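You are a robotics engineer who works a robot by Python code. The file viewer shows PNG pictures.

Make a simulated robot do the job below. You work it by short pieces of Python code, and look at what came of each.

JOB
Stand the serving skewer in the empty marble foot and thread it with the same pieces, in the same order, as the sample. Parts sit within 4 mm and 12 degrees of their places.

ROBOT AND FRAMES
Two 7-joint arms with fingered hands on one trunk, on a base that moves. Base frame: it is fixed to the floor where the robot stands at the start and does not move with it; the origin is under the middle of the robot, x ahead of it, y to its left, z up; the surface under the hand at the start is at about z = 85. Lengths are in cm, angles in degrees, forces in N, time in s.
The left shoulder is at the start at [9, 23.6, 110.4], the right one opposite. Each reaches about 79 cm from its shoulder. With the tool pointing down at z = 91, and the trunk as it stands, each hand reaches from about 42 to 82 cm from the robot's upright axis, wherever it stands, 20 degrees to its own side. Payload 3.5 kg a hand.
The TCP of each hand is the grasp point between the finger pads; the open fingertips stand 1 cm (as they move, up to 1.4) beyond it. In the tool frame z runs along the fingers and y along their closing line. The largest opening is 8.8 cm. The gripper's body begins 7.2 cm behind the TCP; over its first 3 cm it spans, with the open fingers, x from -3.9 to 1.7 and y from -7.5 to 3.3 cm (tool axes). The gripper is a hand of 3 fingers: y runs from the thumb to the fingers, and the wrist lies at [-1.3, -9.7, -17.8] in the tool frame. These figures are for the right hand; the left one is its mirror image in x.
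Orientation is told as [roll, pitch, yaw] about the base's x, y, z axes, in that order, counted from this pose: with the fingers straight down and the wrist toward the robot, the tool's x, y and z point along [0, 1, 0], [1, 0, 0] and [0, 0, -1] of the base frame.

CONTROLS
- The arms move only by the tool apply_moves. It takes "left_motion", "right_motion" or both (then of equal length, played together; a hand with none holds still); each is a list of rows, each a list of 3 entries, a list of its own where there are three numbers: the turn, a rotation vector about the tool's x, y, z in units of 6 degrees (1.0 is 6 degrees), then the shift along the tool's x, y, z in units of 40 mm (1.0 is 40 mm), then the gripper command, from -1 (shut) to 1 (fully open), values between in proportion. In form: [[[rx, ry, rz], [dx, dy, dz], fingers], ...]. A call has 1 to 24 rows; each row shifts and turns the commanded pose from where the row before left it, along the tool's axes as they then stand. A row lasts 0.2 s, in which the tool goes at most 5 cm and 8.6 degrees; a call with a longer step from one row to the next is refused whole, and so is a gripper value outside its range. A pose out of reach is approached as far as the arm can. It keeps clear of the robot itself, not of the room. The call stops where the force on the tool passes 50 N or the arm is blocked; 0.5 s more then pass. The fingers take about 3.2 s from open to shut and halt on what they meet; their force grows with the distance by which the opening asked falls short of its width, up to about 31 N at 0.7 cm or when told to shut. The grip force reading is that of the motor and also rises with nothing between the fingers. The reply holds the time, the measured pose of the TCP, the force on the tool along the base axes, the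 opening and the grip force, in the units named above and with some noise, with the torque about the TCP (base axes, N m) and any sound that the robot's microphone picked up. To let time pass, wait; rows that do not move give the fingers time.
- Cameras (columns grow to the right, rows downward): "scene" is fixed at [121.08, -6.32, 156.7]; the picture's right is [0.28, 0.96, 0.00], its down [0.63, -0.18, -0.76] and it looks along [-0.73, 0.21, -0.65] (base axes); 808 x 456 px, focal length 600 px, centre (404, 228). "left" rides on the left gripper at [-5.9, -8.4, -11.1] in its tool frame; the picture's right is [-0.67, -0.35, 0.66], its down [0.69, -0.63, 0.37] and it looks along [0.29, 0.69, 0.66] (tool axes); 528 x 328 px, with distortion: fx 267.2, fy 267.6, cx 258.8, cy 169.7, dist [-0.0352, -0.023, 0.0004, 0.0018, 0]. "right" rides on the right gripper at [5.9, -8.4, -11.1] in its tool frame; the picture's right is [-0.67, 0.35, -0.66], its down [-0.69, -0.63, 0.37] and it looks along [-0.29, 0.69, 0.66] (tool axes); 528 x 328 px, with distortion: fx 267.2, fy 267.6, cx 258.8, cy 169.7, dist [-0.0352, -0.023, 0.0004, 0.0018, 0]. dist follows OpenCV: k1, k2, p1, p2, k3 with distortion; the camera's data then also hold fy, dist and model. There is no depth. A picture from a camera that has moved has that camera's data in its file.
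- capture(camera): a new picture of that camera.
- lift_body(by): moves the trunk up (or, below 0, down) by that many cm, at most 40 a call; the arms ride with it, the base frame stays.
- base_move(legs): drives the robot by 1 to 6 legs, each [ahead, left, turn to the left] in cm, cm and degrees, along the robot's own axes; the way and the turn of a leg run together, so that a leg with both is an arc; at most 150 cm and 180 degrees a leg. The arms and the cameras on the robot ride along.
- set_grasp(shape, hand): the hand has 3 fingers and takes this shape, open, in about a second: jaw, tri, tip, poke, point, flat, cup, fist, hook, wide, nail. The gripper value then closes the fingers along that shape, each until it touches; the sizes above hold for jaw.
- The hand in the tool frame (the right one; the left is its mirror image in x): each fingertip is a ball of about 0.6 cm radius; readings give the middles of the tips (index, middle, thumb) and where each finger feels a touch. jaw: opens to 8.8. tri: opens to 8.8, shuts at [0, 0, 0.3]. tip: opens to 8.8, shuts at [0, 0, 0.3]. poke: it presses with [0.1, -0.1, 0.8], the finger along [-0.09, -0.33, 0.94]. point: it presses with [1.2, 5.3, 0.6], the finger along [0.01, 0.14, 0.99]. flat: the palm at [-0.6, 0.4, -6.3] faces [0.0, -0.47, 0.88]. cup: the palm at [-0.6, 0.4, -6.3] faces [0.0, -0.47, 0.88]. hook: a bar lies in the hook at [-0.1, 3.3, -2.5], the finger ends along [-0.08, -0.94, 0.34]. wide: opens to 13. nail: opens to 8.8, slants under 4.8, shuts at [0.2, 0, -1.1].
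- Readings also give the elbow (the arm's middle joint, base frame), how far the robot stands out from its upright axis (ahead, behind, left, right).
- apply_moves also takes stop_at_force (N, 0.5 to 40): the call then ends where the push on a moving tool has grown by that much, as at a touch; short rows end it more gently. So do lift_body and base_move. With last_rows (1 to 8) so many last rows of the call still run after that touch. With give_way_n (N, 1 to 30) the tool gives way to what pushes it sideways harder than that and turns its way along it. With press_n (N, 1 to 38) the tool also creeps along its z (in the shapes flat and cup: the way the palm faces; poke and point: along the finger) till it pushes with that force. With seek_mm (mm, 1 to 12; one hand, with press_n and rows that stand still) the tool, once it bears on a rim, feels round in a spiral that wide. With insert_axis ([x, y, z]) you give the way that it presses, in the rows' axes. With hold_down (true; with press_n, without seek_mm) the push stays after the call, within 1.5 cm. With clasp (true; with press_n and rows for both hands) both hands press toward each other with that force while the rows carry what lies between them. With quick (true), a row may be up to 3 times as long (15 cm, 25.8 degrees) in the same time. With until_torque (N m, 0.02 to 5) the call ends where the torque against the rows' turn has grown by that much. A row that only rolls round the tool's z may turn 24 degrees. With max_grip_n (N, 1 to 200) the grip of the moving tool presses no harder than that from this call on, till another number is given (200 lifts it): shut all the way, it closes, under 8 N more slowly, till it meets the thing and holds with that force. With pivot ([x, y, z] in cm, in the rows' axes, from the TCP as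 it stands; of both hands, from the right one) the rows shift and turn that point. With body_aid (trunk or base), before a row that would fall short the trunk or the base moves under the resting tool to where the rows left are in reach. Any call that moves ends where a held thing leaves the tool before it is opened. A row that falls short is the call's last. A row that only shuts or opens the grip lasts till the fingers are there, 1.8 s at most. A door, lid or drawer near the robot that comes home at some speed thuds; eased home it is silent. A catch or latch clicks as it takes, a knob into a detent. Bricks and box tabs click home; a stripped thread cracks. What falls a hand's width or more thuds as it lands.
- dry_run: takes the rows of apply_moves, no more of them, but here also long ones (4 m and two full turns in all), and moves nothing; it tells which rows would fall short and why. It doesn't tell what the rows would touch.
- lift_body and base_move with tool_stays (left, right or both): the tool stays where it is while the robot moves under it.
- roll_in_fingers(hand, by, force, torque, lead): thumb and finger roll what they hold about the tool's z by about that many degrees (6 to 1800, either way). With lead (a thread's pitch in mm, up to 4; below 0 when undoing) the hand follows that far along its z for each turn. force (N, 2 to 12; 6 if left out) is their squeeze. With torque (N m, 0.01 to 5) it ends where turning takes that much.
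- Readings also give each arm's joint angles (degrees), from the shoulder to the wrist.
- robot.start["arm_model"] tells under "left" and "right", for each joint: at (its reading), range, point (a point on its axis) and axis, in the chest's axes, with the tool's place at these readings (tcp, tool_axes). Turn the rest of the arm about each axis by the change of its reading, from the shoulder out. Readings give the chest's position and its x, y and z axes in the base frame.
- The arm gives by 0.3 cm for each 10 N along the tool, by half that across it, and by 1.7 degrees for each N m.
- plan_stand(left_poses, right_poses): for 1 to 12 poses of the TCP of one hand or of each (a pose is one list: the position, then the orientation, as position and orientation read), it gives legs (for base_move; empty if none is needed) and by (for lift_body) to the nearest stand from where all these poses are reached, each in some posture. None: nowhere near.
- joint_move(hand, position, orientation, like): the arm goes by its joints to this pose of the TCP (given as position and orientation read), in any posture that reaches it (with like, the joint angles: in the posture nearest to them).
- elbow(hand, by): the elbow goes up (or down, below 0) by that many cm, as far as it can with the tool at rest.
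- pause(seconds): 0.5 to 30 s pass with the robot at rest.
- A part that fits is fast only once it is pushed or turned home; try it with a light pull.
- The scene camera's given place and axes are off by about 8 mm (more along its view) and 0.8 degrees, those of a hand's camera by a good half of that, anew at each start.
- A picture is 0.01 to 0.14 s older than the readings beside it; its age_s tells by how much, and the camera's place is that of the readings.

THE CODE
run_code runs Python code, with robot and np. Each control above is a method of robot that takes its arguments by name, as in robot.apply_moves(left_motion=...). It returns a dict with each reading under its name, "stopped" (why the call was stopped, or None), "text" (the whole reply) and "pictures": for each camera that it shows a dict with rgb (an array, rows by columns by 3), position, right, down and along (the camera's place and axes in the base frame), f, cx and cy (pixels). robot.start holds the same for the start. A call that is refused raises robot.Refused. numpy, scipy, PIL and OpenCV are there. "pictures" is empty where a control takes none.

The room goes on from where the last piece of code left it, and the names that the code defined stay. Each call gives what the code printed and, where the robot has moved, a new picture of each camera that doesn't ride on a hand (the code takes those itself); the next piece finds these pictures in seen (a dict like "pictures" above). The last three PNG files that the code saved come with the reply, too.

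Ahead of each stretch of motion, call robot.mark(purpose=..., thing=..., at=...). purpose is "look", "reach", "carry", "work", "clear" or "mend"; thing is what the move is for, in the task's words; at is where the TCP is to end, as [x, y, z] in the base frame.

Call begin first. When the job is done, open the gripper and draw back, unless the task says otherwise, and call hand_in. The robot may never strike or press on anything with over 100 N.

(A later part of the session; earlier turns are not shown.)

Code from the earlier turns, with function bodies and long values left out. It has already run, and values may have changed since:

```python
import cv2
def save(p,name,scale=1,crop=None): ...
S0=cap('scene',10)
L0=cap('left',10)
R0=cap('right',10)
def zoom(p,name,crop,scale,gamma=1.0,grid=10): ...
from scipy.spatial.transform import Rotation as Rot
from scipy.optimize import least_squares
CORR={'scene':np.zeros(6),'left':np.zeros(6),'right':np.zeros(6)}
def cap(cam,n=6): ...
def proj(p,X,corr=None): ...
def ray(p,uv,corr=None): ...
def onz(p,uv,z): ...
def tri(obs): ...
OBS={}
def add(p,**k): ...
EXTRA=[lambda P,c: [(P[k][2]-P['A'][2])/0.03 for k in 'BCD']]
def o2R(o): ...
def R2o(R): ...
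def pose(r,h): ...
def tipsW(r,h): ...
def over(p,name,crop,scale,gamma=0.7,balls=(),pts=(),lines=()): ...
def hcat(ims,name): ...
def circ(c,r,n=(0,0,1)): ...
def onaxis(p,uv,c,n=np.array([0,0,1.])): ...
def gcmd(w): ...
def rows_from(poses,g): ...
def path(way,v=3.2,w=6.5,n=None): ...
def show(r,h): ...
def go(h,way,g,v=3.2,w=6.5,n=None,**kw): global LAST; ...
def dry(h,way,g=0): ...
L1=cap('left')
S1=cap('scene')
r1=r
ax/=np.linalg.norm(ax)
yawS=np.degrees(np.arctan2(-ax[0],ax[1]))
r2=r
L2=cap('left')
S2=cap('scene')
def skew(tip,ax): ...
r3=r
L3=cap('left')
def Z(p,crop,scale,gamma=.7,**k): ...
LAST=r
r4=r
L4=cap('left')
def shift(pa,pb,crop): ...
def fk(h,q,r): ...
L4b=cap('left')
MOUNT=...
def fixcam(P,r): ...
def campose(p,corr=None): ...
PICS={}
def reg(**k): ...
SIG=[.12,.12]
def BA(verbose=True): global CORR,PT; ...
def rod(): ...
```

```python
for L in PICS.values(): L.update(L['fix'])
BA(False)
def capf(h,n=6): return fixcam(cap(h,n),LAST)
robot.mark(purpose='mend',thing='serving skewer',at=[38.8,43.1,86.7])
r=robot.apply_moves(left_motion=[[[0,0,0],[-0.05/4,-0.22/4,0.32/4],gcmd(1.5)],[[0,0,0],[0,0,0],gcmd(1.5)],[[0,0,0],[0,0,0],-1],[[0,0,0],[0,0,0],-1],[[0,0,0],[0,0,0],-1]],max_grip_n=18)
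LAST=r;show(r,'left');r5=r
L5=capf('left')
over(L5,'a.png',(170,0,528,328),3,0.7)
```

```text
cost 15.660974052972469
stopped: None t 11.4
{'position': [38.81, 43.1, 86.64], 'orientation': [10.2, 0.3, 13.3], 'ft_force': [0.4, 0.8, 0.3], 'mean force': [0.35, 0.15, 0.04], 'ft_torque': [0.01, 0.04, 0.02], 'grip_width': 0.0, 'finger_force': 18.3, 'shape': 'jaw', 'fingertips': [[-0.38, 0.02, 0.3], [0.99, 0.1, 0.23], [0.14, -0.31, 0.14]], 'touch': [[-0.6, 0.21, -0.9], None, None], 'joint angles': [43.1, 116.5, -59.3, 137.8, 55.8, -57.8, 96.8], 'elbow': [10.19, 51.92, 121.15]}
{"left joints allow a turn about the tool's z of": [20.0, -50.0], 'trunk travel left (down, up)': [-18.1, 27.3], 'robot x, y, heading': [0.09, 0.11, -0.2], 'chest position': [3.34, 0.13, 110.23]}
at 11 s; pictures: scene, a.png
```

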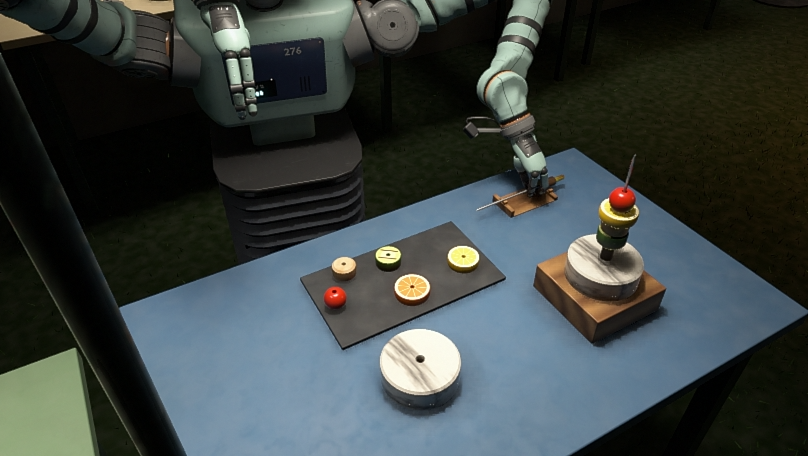

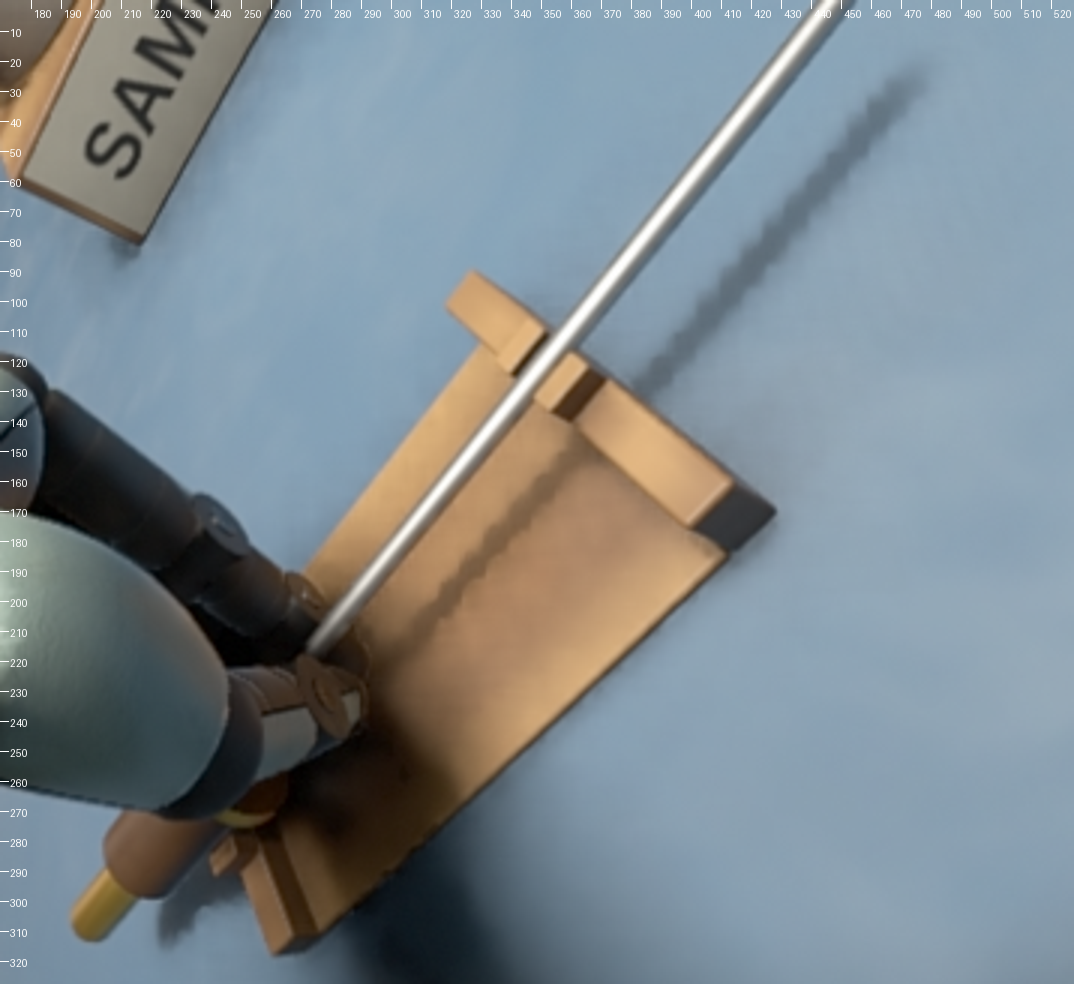

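```python
S5=cap('scene',10)
ay=np.array([ax[1],-ax[0],0]) # forward, across the skewer
O=(PT['rA']+PT['rB'])/2;print(O,(PT['rA']-PT['rB']),np.linalg.norm(PT['rA']-PT['rB']),PT['rC'],PT['tip'],PT['guard'],PT['tang'])
def loc(X): d=X-O;return np.array([d@ax,d@ay,X[2]])
print([loc(PT[k]) for k in('tip','guard','tang','rA','rB','rC')])
def onplane(p,uv,c,n):
    o,d=ray(p,uv);return o+d*((c-o)@n)/(d@n)
hw=loc(PT['rB'])[1]
for nm,uv in dict(top_out=(346,316.5),top_in=(352.5,311.5),base=(357,311)).items(): print(nm,loc(onplane(L1,uv,O+ay*hw,ay)))
print('base',loc(onplane(L1,(454,233),O+ay*hw,ay)),loc(onplane(L2,(412,186),O+ay*hw,ay)),loc(onplane(L2,(399.3,178),O+ay*hw,ay)))
hcat([Z(L5,(185,245,295,328),8,.6),Z(L3,(195,245,305,328),8,.6)],'a.png')
hcat([Z(S0,(465,165,570,225),9),Z(S5,(465,165,570,225),9)],'b.png')
```

```text
[40.2  36.42 86.69] [5.74 1.33 0.09] 5.893648383576203 [37.31 35.75 85.2 ] [41.6  30.54 86.97] [38.15 45.12 86.99] [36.85 50.91 86.92]
[array([-6.04,  0.04, 86.97]), array([ 8.95, -0.04, 86.99]), array([14.87,  0.  , 86.92]), array([-0.  ,  2.95, 86.74]), array([ 0.  , -2.95, 86.65]), array([ 0.  , -2.97, 85.2 ])]
top_out [11.29 -2.95 85.86]
top_in [10.51 -2.95 85.87]
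base [10.57 -2.95 85.12]
base [ 0.8  -2.95 85.36] [ 0.82 -2.95 85.24] [ 0.75 -2.95 86.62]
at 11 s; pictures: a.png, b.png
```

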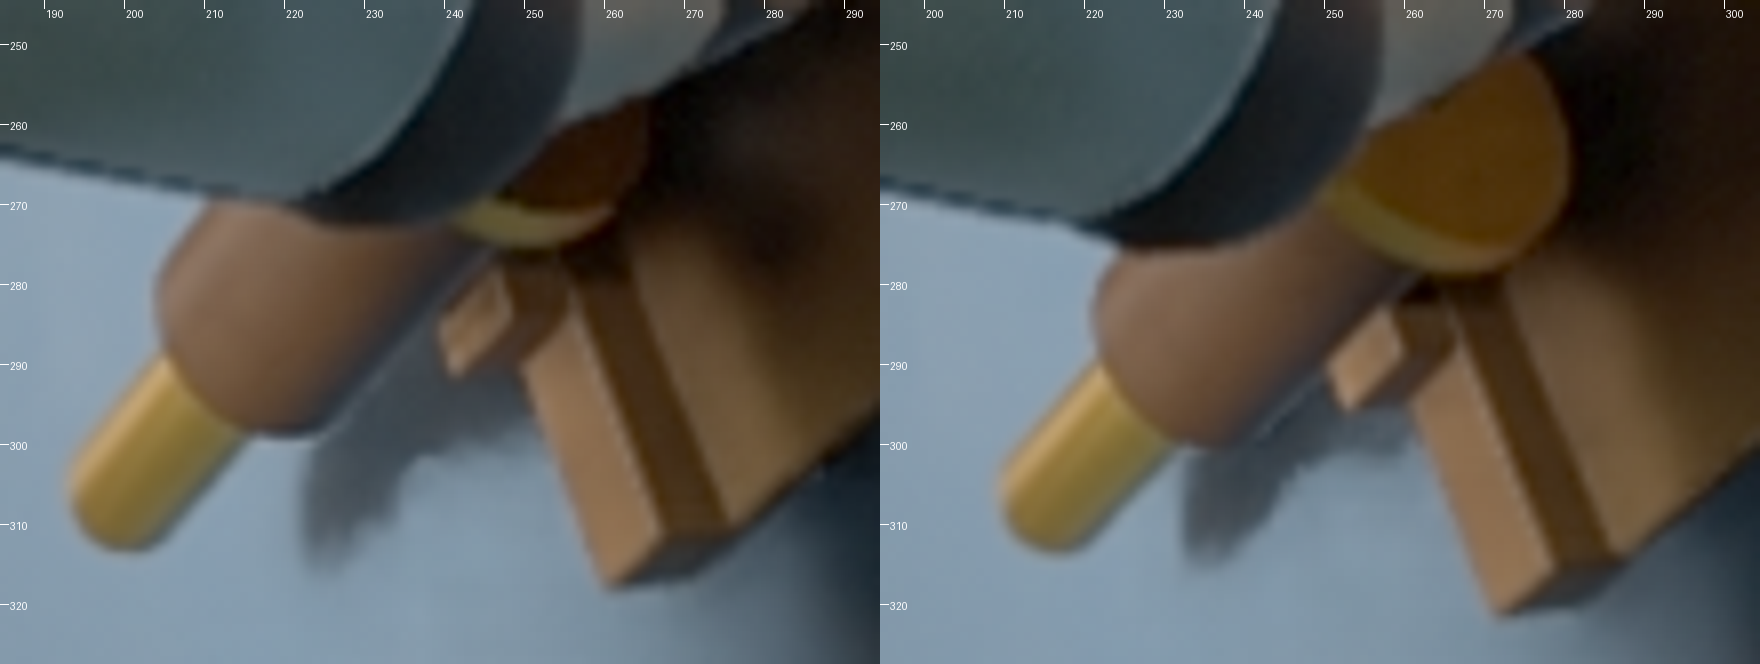

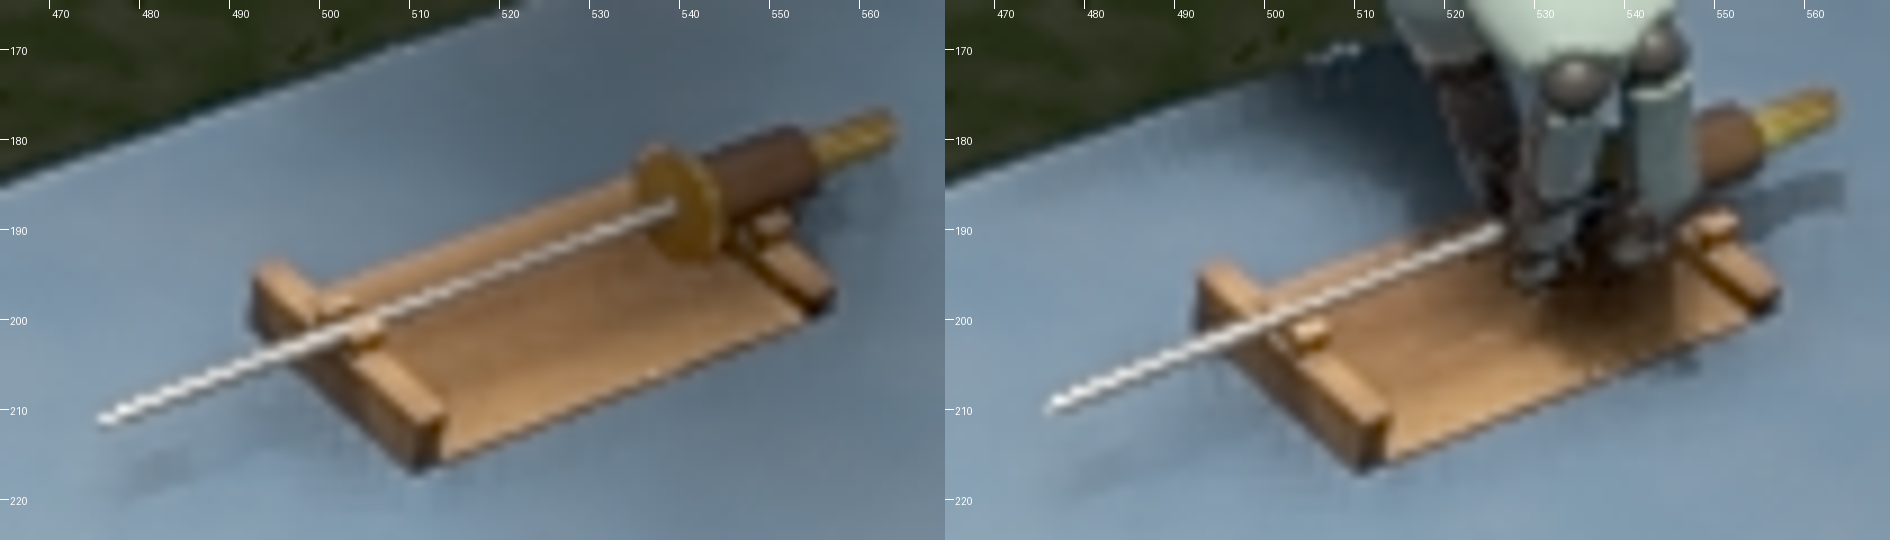

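```python
def locate(P,pairs,name):
    P['id']=name;CORR_=dict(CORR)
    def f(e):
        CORR_[name]=e
        return np.r_[np.ravel([(proj(P,X,CORR_)-uv)/.4 for X,uv in pairs]),e/.12]
    s=least_squares(f,np.zeros(6),loss='soft_l1',f_scale=2);e=s.x;print(name,e,np.abs(s.fun[:-6]).max()*.4)
    del P['id'];Q=cv2.Rodrigues(np.radians(e[3:]))[0];P['position']=P['position']+e[:3]
    for k in('right','down','along'):P[k]=Q@P[k]
    return e
locate(L5,[(PT['rA'],(327.3,89.2)),(PT['rB'],(413.8,160.3)),(PT['rC'],(429,169.7)),(PT['p4b'],(217,81.2)),(PT['p4'],(175.8,60))],'L5')
def plane(p,a,b):
    o,d1=ray(p,a);_,d2=ray(p,b);n=np.cross(d1,d2);return o,n/np.linalg.norm(n)
o,n=plane(L5,(447,0),(274.5,214))
for uv in ((475.5,209.8),(526,189.7),(562.7,176.3)): print(loc(onplane(S5,uv,o,n)))
print('tang',loc(tri([(S5,(562.7,176.3)),(L5,(199.5,307))])))
for uv in ((346,106),(351.3,109.3),(360,116.3),(365.7,120)): print('peg',loc(onplane(L5,uv,O,ax)))
for uv in ((239.3,285),(241.5,291.5)): print('peg2',loc(onplane(L5,uv,O+ax*11.25,ax)))
for uv in ((260.5,318),): print('sup2',loc(onplane(L5,uv,O+ax*11.25,ax)))
def toolray(h,uv):
    P=dict(L0 if h=='left' else R0);P.pop('id');P['position']=MOUNT[h][0];P['right'],P['down'],P['along']=MOUNT[h][1].T
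    return ray(P,uv)
for uv,x in (((274,201.5),-.55),((257.5,217),.95),((292,248.5),0)):
    o_,d=toolray('left',uv);print(o_+d*(x-o_[0])/d[0], 'y-fixed',o_+d*((1.55 if x else -1.65)-o_[1])/d[1])
p,R=pose(r5,'left');X=onplane(S5,(526,189.7),o,n);print(R.T@(X-p))
```

```text
L5 [-0.1  -0.01  0.05  0.04 -0.06  0.07] 0.9015473673901511
[-6.03  0.05 87.34]
[ 5.83 -0.19 87.42]
[14.97 -0.23 87.31]
tang [15.04 -0.29 87.26]
peg [-0.    0.46 87.59]
peg [-0.    0.57 87.06]
peg [-0.   -0.02 87.01]
peg [ 0.    0.02 86.5 ]
peg2 [11.25 -1.01 86.71]
peg2 [11.25 -1.42 86.71]
sup2 [11.25 -3.01 86.02]
[-0.55  0.99 -0.06] y-fixed [-0.24  1.55  0.64]
[0.95 1.18 0.16] y-fixed [1.21 1.55 0.61]
[ 0.   -1.69  0.33] y-fixed [ 0.04 -1.65  0.41]
[-0.84 -0.35 -0.94]
at 11 s; pictures: none, as the robot has not moved
```

```python
def rel(h,d,n,g,**kw):
    global LAST
    p,R=pose(LAST,h);s=(R.T@np.array(d,float)/4/n).tolist()
    r=robot.apply_moves(**{h+'_motion':[[[0,0,0],s,g]]*n},**kw);LAST=r;show(r,h);return r
d=ax*1.45+ay*0.13+[0,0,-0.22]
robot.mark(purpose='mend',thing='serving skewer',at=(pose(LAST,'left')[0]+d).tolist())
r6=rel('left',d,5,-1,stop_at_force=2.5)
L6=capf('left');S6=cap('scene')
over(L6,'a.png',(170,0,528,328),3,0.7)
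hcat([Z(S5,(465,165,575,225),8),Z(S6,(465,165,575,225),8)],'b.png')
```

```text
stopped: None t 12.8
{'position': [38.32, 44.61, 86.44], 'orientation': [10.2, 0.3, 13.3], 'ft_force': [0.0, 0.3, 0.2], 'ft_torque': [-0.03, -0.04, -0.02], 'grip_width': 0.0, 'finger_force': 17.7, 'shape': 'jaw', 'fingertips': [[-0.4, -0.13, 0.19], [0.78, 0.08, 0.23], [0.26, -0.27, 0.09]], 'touch': [[-0.27, -0.01, -1.05], None, None], 'joint angles': [42.1, 118.6, -60.7, 136.5, 53.4, -53.0, 95.4], 'elbow': [9.44, 51.52, 122.22]}
{"left joints allow a turn about the tool's z of": [20.0, -50.0], 'trunk travel left (down, up)': [-18.1, 27.3], 'robot x, y, heading': [0.09, 0.11, -0.2], 'chest position': [3.32, 0.12, 110.24]}
at 13 s; pictures: scene, a.png, b.png
```

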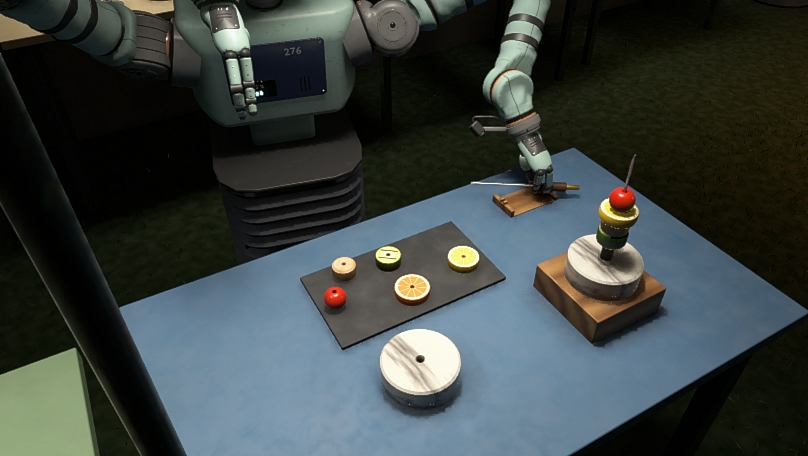

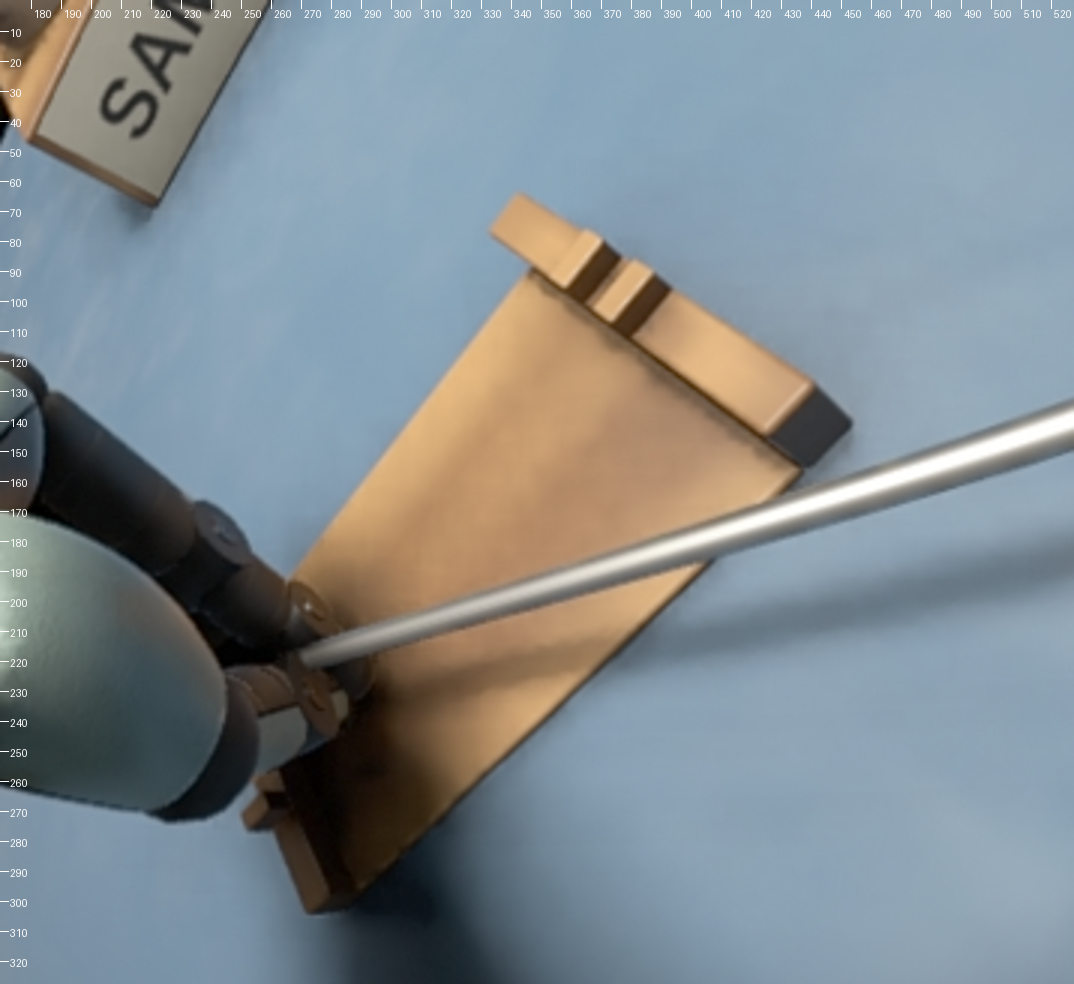

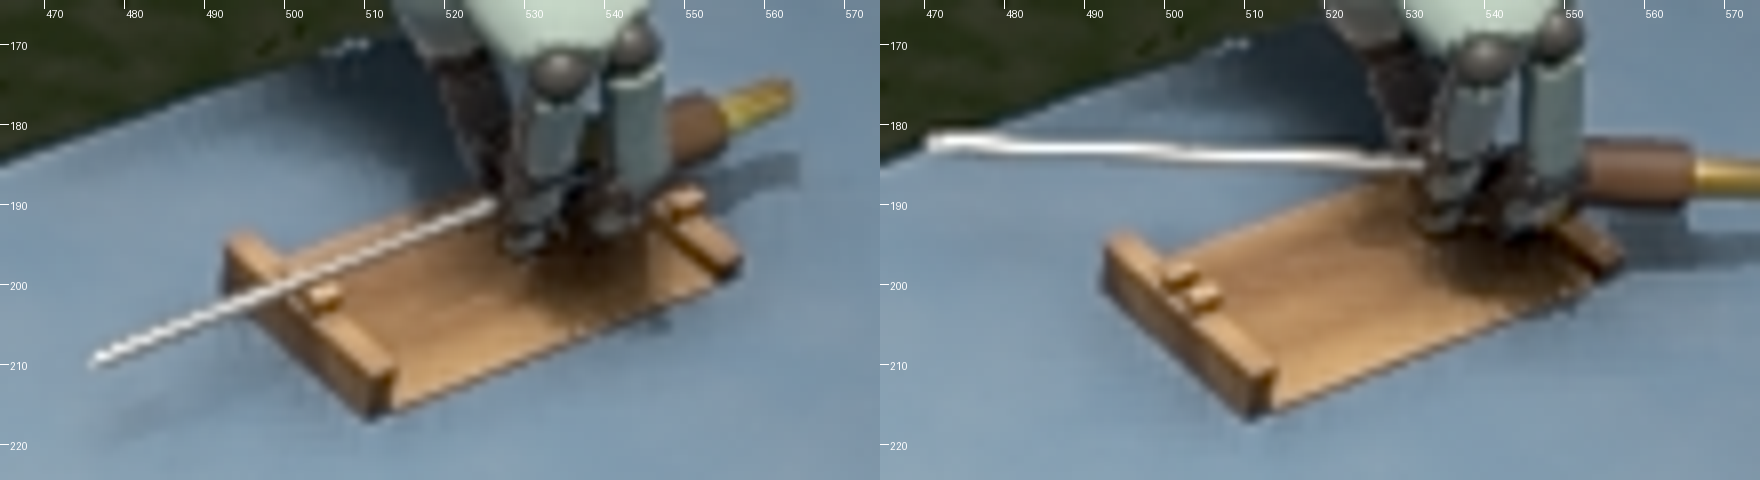

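```python
L6=capf('left');S6=cap('scene',10)
locate(L6,[(PT['rA'],(342.5,63.3)),(PT['rB'],(440.5,127)),(PT['rC'],(454,141)),(PT['p4b'],(221.7,68.7)),(PT['p4'],(178.8,46))],'L6')
o,n=plane(L6,(527,139.3),(271,218))
for uv in ((470,182.2),(531,185),(552,185.8),(565.5,186.3),(579,187)):
    X=onplane(S6,uv,o,n);print(X,loc(X))
print([onz(S0,uv,85.2) for uv in ((573.5,147.3),(465,185),(807,312),(120,308))])
print([loc(x) for x in tipsW(r6,'left')])
Z(S6,(515,160,595,215),16,.55).save('a.png')
Z(L6,(130,160,330,328),6,.5).save('b.png')
```

```text
L6 [ 0.03 -0.16  0.05 -0.02 -0.05 -0.02] 0.4954396678094497
[34.3  32.21 88.18] [-2.76 -6.7  88.18]
[37.9  43.45 87.67] [ 7.37 -0.66 87.67]
[39.13 47.31 87.53] [10.86  1.41 87.53]
[39.92 49.8  87.44] [13.1   2.74 87.44]
[40.72 52.29 87.31] [15.35  4.08 87.31]
[array([24.92, 60.03, 85.2 ]), array([31.12, 32.57, 85.2 ]), array([78.02, 72.06, 85.2 ]), array([ 46.35, -31.77,  85.2 ])]
[array([ 8.05, -0.12, 86.18]), array([ 9.22,  0.09, 86.35]), array([ 8.68, -0.26, 86.4 ])]
at 13 s; pictures: a.png, b.png
```

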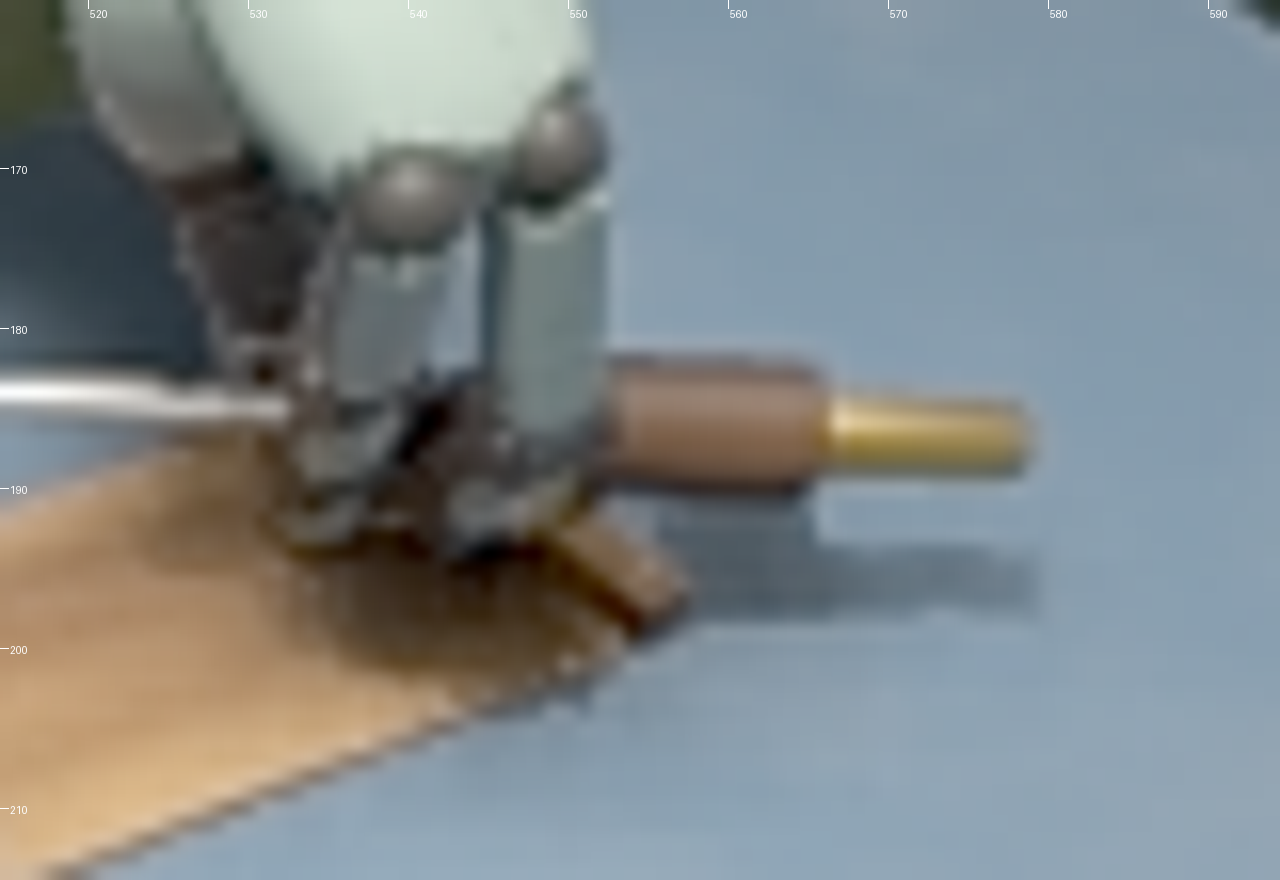

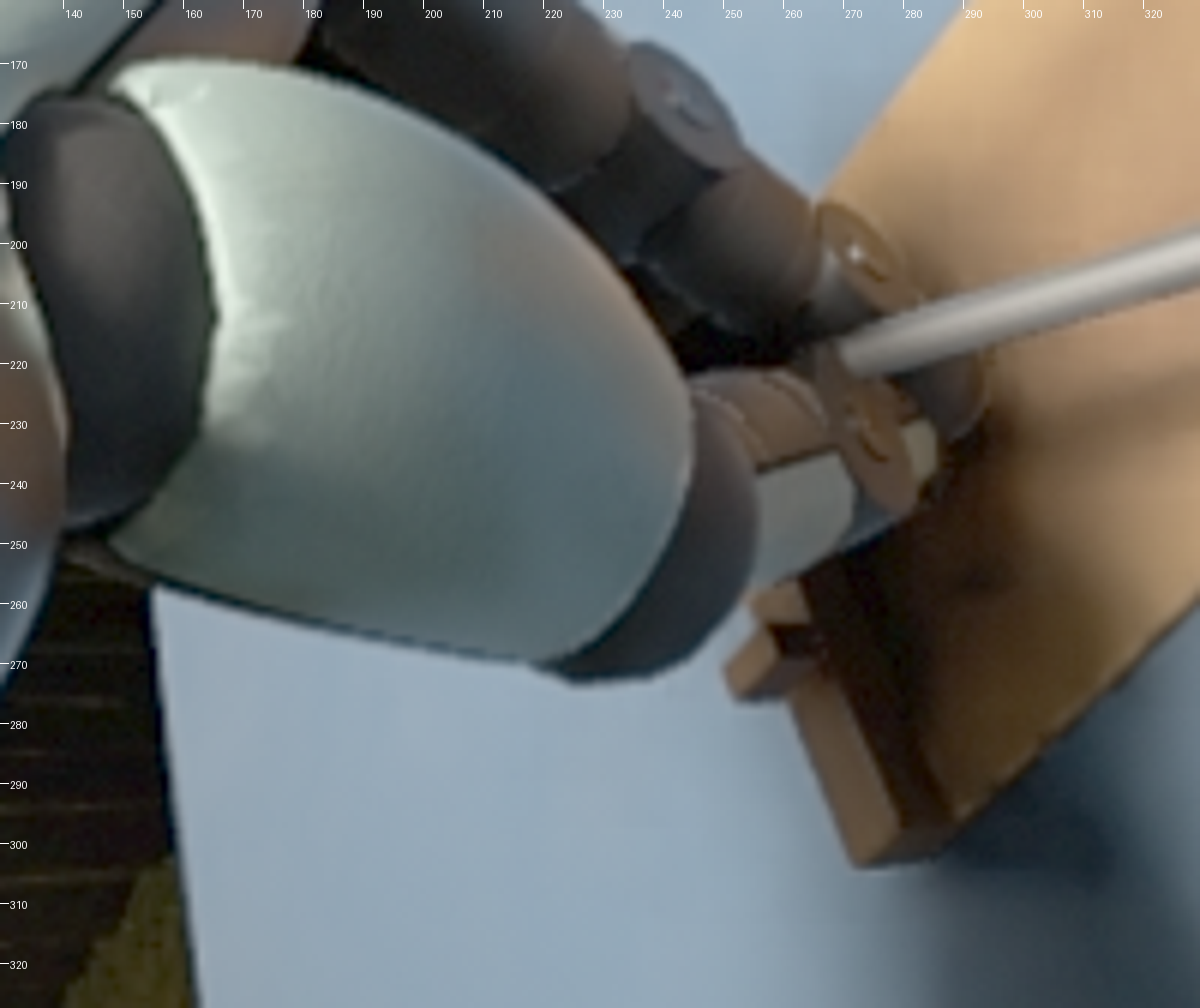

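```python
p,R=pose(LAST,'left');piv=O+ax*8.5;piv[2]=p[2]
Q=Rot.from_euler('z',31,degrees=True).as_matrix()
pt=piv+Q@(p-piv)-ax*0.35
dry('left',[(pt,Q@R)],-1)
robot.mark(purpose='mend',thing='serving skewer',at=pt.tolist())
r7=go('left',[(pt,Q@R)],-1,w=4.5)
L7=capf('left');S7=cap('scene')
over(L7,'a.png',(170,0,528,328),3,0.7)
Z(S7,(465,160,595,225),12).save('b.png')
```

```text
every row is in reach
left fingertips at the last pose, as now bent (base frame): [[38.7, 43.8, 86.1], [38.0, 44.8, 86.4], [38.2, 44.1, 86.4]]
stopped: None t 15.0
{'position': [38.68, 44.2, 86.54], 'orientation': [10.5, 0.1, 44.2], 'ft_force': [-0.1, 0.4, -0.1], 'ft_torque': [-0.03, -0.03, 0.0], 'grip_width': 0.0, 'finger_force': 18.3, 'shape': 'jaw', 'fingertips': [[-0.4, -0.13, 0.19], [0.79, 0.24, 0.24], [0.18, -0.22, 0.09]], 'touch': [[-0.36, 0.05, -1.12], None, None], 'joint angles': [46.2, 106.2, -55.1, 135.2, 77.3, -93.7, 128.5], 'elbow': [13.23, 52.7, 117.05]}
{"left joints allow a turn about the tool's z of": [50.0, -30.0], 'trunk travel left (down, up)': [-18.1, 27.3], 'robot x, y, heading': [0.09, 0.11, -0.2], 'chest position': [3.35, 0.12, 110.23]}
target [38.44 44.3  86.44] [10.2  0.3 44.3]
at 15 s; pictures: scene, a.png, b.png
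```

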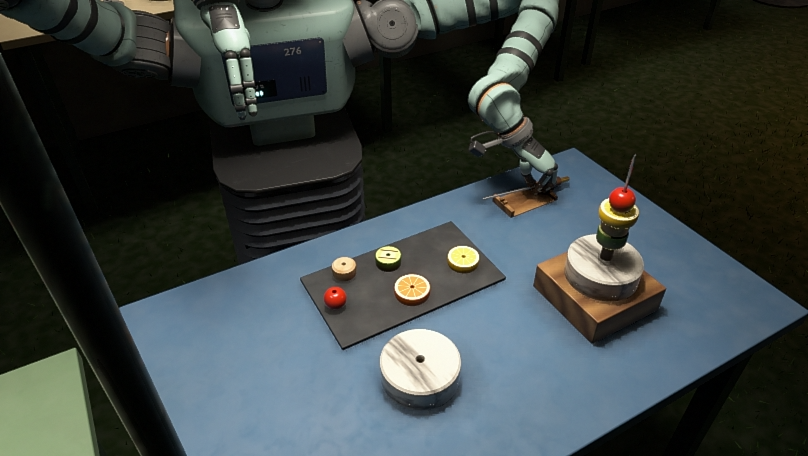

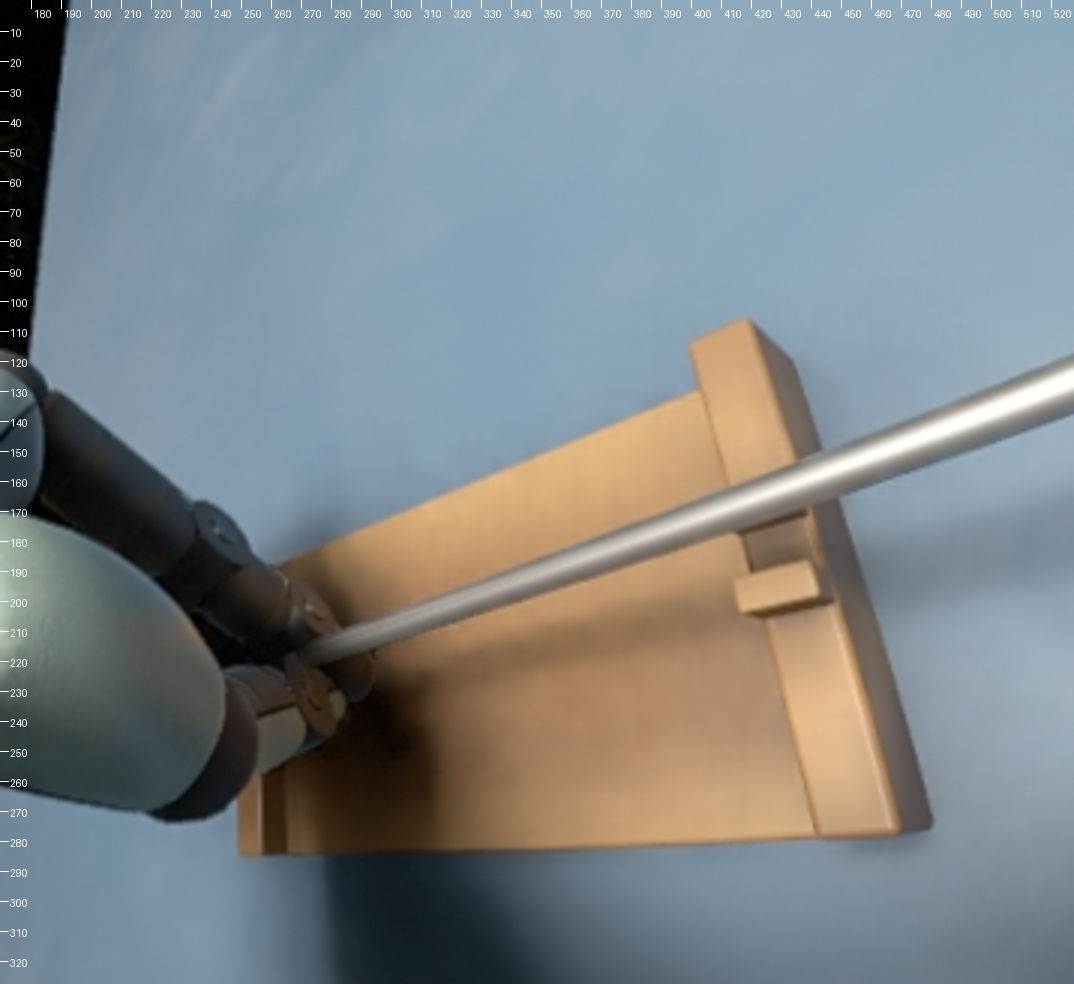

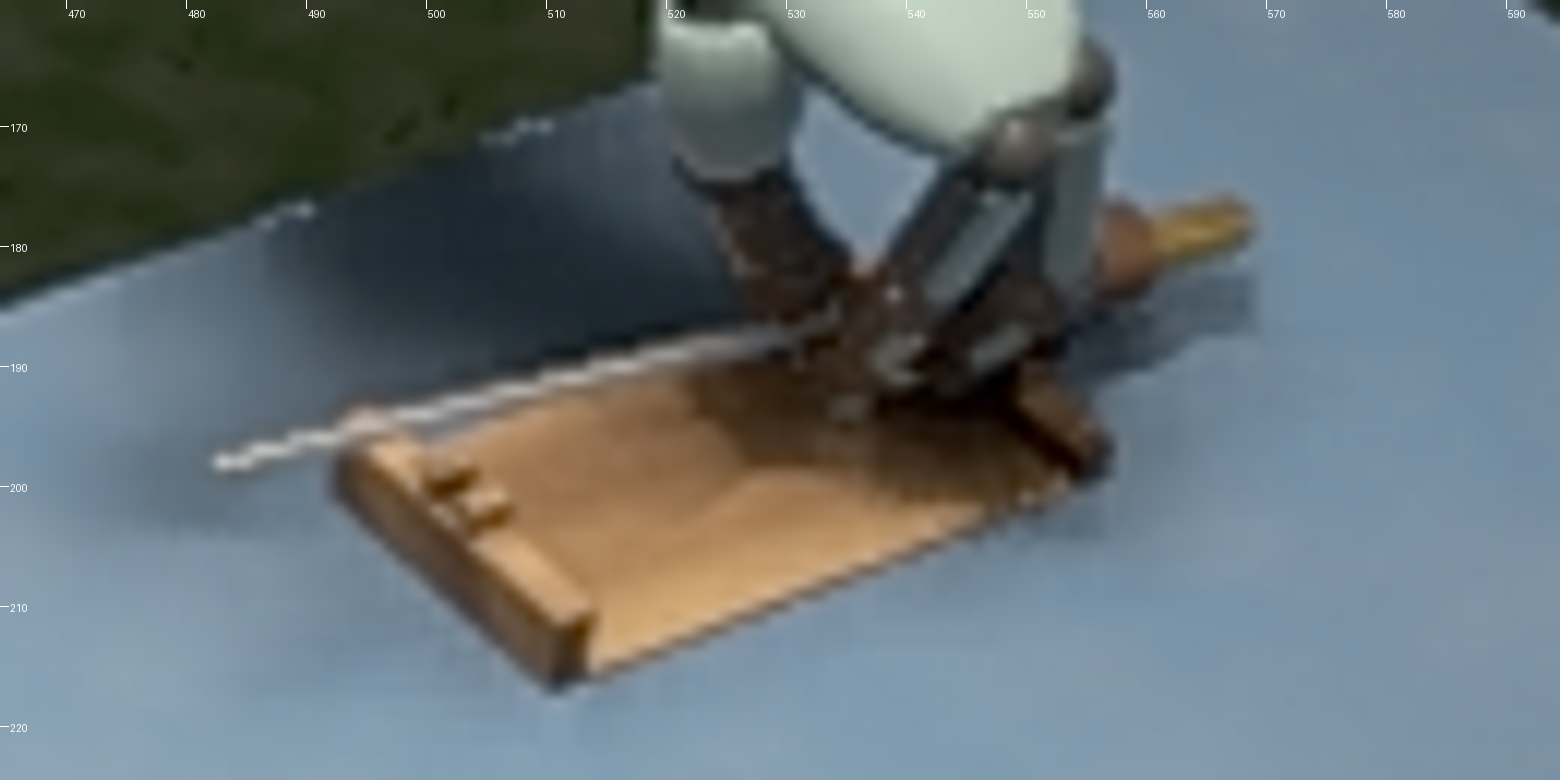

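```python
locate(L7,[(PT['rA'],(419.5,105)),(PT['rB'],(468,277.7)),(PT['rC'],(480.5,274.5))],'L7')
o,n=plane(L7,(527,127),(272,217.3))
for uv in ((482,198),(500,193.8),(531,186.5),(560.5,179.8),(568,178)):
    X=onplane(S7,uv,o,n);print(X,loc(X))
print([loc(x) for x in tipsW(r7,'left')])
for uv in ((414.3,192.3),(417,204),(439,186),(442,198)): print('near peg',loc(onz(L7,uv,87.2)))
print(loc(onz(L7,(249,284),86.0)),loc(onz(L7,(257,284),86.0)))
```

```text
L7 [-0.16  0.2   0.01  0.05  0.05  0.1 ] 1.29531312804437
[41.18 31.84 89.48] [-4.68 -0.08 89.48]
[40.27 35.84 88.92] [-0.58 -0.06 88.92]
[38.64 43.06 87.92] [ 6.83 -0.03 87.92]
[37.   50.35 86.86] [14.29  0.02 86.86]
[36.57 52.27 86.6 ] [16.27  0.03 86.6 ]
[array([ 7.55,  0.35, 86.28]), array([ 8.75,  0.05, 86.45]), array([ 7.98, -0.02, 86.48])]
near peg [ 0.77 -0.27 87.2 ]
near peg [ 0.78 -0.67 87.2 ]
near peg [ 0.02 -0.27 87.2 ]
near peg [ 0.03 -0.65 87.2 ]
[11.24 -3.   86.  ] [10.49 -3.   86.  ]
at 15 s; pictures: none, as the robot has not moved
```

```python
p,R=pose(LAST,'left')
p1=p-ax*0.2+[0,0,-0.35]
Rg=o2R([20,0,yawS]);pg=O+ax*12.1;pg[2]=86.95
pre=pg-Rg[:,2]*3.0
pm=p1+[0,0,2.6]+ax*0.2
P1=path([(p,R),(p1,R)],n=2)
P2=path([(p1,R),(pm,o2R([13,0,34])),(pre,Rg)],v=1.0,w=5)
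rows=rows_from(P1,-1)+[[[0,0,0],[0,0,0],gcmd(1.5)]]+rows_from(P2,[gcmd(1.8)]*2+[gcmd(3.2)]*(len(P2)-3))
robot.mark(purpose='mend',thing='serving skewer',at=pg.tolist())
r8=LAST=robot.apply_moves(left_motion=rows);show(LAST,'left');print(pre)
L8=capf('left');S8=cap('scene')
over(L8,'a.png',(170,0,528,328),3,0.7)
Z(S8,(465,150,595,225),12).save('b.png')
```

```text
stopped: None t 18.4
{'position': [37.55, 47.02, 89.64], 'orientation': [19.7, 0.0, 13.1], 'ft_force': [0.0, -0.4, -0.2], 'ft_torque': [0.02, -0.01, 0.01], 'grip_width': 3.03, 'finger_force': 0.0, 'shape': 'jaw', 'fingertips': [[-0.52, 2.19, 0.24], [0.91, 2.18, 0.26], [-0.02, -2.21, 0.27]], 'joint angles': [43.5, 123.0, -58.2, 138.4, 59.4, -60.8, 90.6], 'elbow': [8.05, 50.62, 123.65]}
{"left joints allow a turn about the tool's z of": [20.0, -50.0], 'trunk travel left (down, up)': [-18.1, 27.3], 'robot x, y, heading': [0.09, 0.11, -0.2], 'chest position': [3.31, 0.11, 110.24]}
[37.71 47.21 89.77]
at 18 s; pictures: scene, a.png, b.png
```

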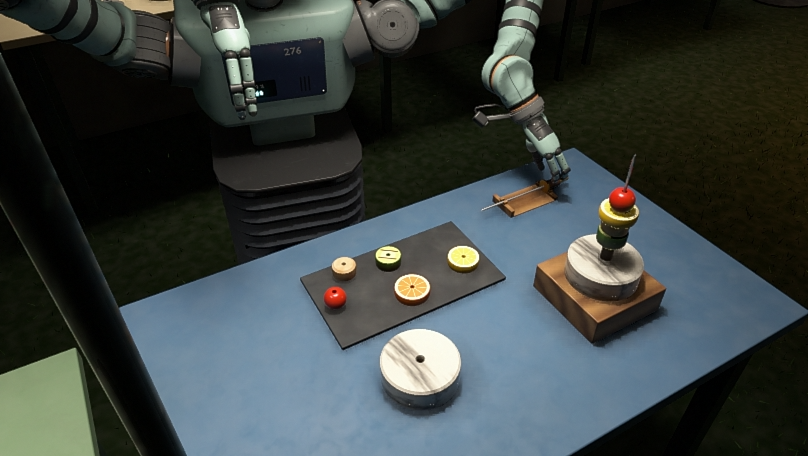

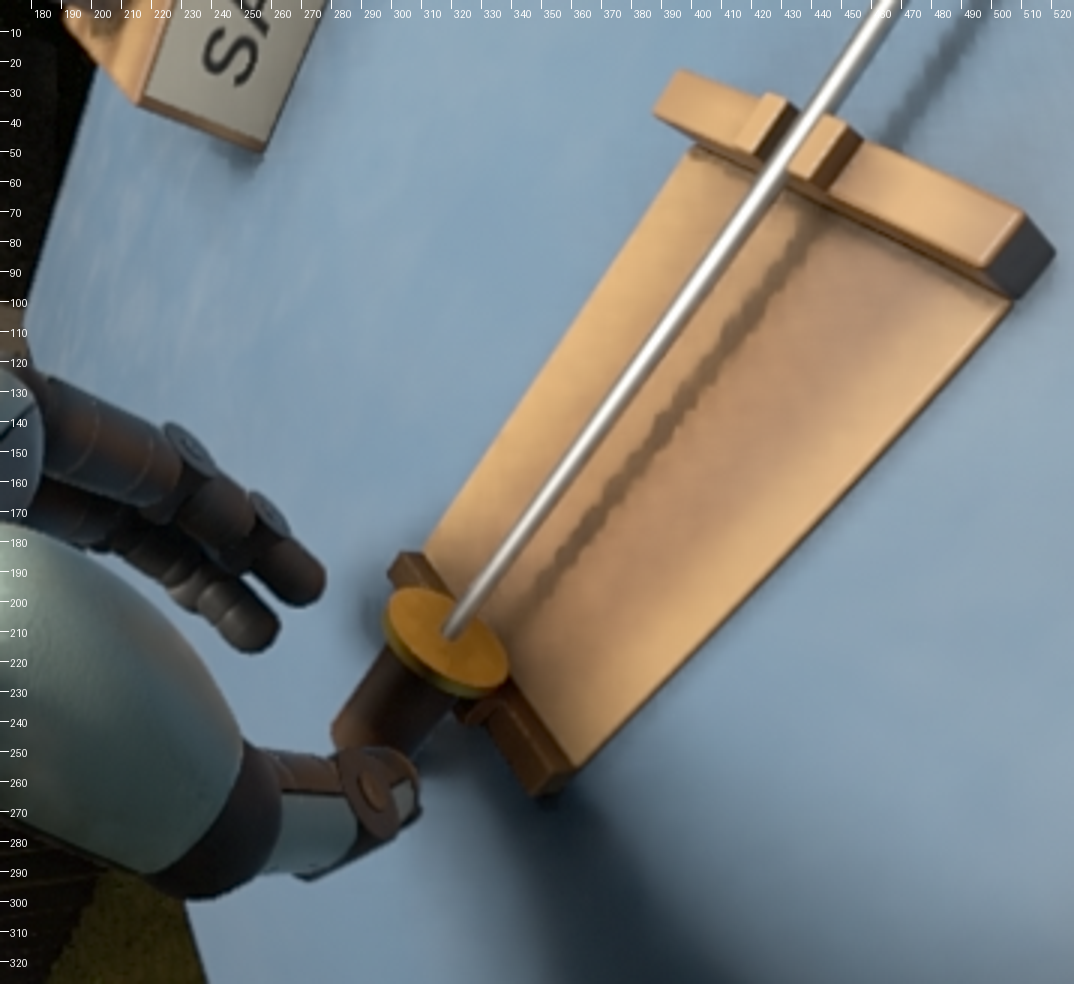

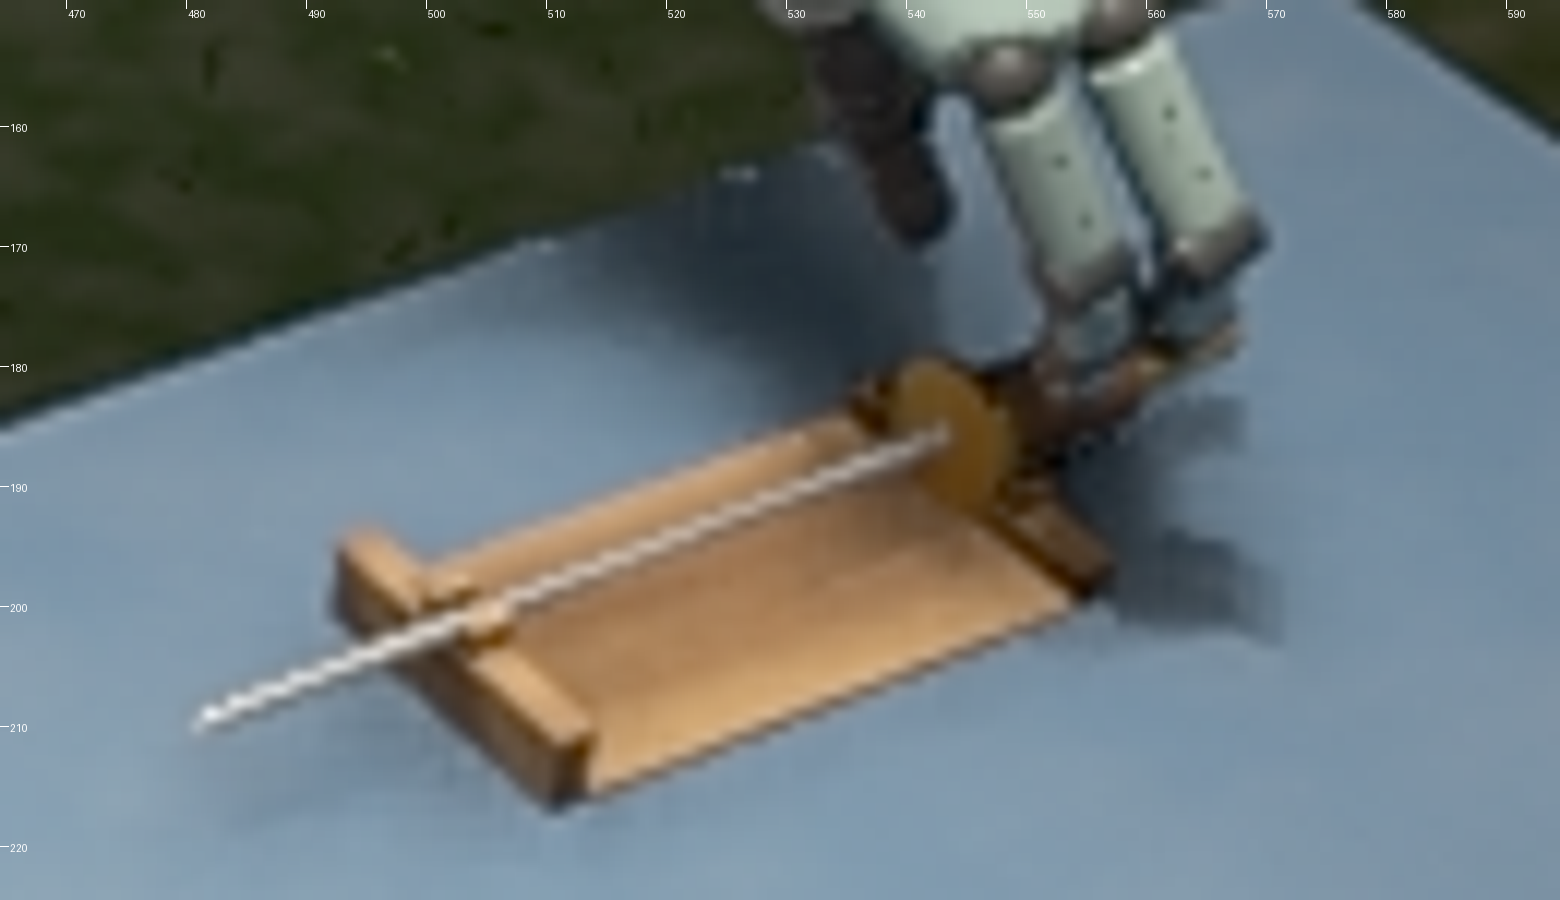

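```python
reg(L8=L8)
add(L8,rA=(395.7,22),rB=(510.3,69),rC=(522,83.8),p4=(215,33.8),p4b=(257.3,50.8),guard2=(319,211.5))
add(S8,guard2=(543.5,185.5))
BA(['guard2','rA','rB','p4','foot','guard'])
def tcp_of(L):
    h=L['cam'];o,M=campose(L);c=CORR[h];M0=M@cv2.Rodrigues(np.radians(c[3:]))[0].T;R=M0@MOUNT[h][1].T
    return o-M0@c[:3]-R@MOUNT[h][0],R
O=(PT['rA']+PT['rB'])/2
print(loc(PT['guard2']),loc(PT['guard']),loc(onz(S8,(480.3,209.8),PT['tip'][2])),loc(tcp_of(L8)[0]),loc(pose(r8,'left')[0]))
def gripm(g,a): return [[g-a*14.95,g+a*6],circ(g,1.33,a),circ(g+a*.3,1.33,a),circ(g+a*3.4,.8,a),circ(g+a*5.85,.42,a)]
hcat([Z(L8,(235,160,365,290),7,.6,lines=gripm(PT['guard2'],ax),balls=[(x,.55) for x in tipsW(r8,'left')]),Z(L1,(280,240,370,325),10,.6,lines=gripm(PT['guard'],ax))],'a.png')
p,R=tcp_of(L8);print('thumb',R.T@(tri([(S8,(541,166.8)),(L8,(298,259))])-p))
p,R=tcp_of(L2);print('thumb',R.T@(tri([(S2,(524.2,184.7)),(L2,(292,248.5))])-p))
p,R=tcp_of(L1);print('thumb',R.T@(tri([(S1,(523.3,144.3)),(L1,(295.5,258.5))])-p),'index',R.T@(tri([(S1,(536,156.5)),(L1,(270.3,194.6))])-p),r1['left_fingertips'])
```

```text
cost 20.540696708627785
scene [ 0.55  0.03  0.04  0.23 -0.23  0.3 ] [0.31 0.26 0.21 0.17 0.19 0.12]
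left [-0.45  0.02  0.41 -0.18 -0.04  0.29] [0.14 0.19 0.11 0.17 0.19 0.17]
right [-0.09 -0.01 -0.21 -0.15 -0.04  0.07] [0.21 0.21 0.23 0.23 0.24 0.22]
L0 [ 0.05 -0.02  0.04  0.03 -0.02 -0.1 ] [0.1  0.09 0.1  0.11 0.11 0.09]
R0 [-0.02  0.02  0.    0.    0.02 -0.02] [0.12 0.12 0.12 0.12 0.12 0.12]
L1 [-0.07  0.05 -0.2  -0.02  0.12  0.05] [0.06 0.06 0.08 0.11 0.12 0.08]
L2 [ 0.08 -0.02  0.07  0.01 -0.03  0.01] [0.06 0.06 0.07 0.11 0.1  0.08]
L3 [ 0.04  0.08  0.01 -0.    0.01 -0.06] [0.06 0.06 0.07 0.11 0.11 0.08]
L4 [-0.06 -0.    0.01  0.02  0.01 -0.02] [0.06 0.06 0.07 0.11 0.11 0.08]
L8 [-0.01 -0.03  0.05 -0.   -0.09  0.1 ] [0.06 0.06 0.08 0.11 0.11 0.09]
foot [72.24 10.25 89.2 ] [0.16 0.11 0.16] [0.2, 0.1, 0.16]
guard [38.12 45.16 86.96] [0.18 0.15 0.18] [0.09, 0.22]
p4 [57.3  46.8  90.05] [0.2  0.14 0.16] [0.26, 0.3, 0.08, 0.22, 0.18, 0.2]
rA [43.04 37.1  86.73] [0.18 0.11 0.16] [0.24, 0.59, 0.09, 0.07, 0.17, 0.01]
rB [37.3  35.77 86.65] [0.17 0.12 0.16] [0.35, 0.19, 0.09, 0.55, 0.16, 0.15, 0.6]
guard2 [37.79 46.3  86.89] [0.18 0.15 0.17] [0.03, 0.1]
[10.15 -0.1  86.89] [ 8.96 -0.03 86.96] [-4.97  0.13 86.94] [10.88 -0.19 89.69] [10.9  -0.17 89.64]
thumb [ 0.05 -2.37  0.25]
thumb [ 0.04 -1.77  0.18]
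thumb [ 0.08 -2.3   0.21] index [-0.31  1.86  0.31] [[-0.59, 2.04, 0.29], [0.87, 2.08, 0.28], [-0.02, -2.12, 0.24]]
at 18 s; pictures: a.png
```

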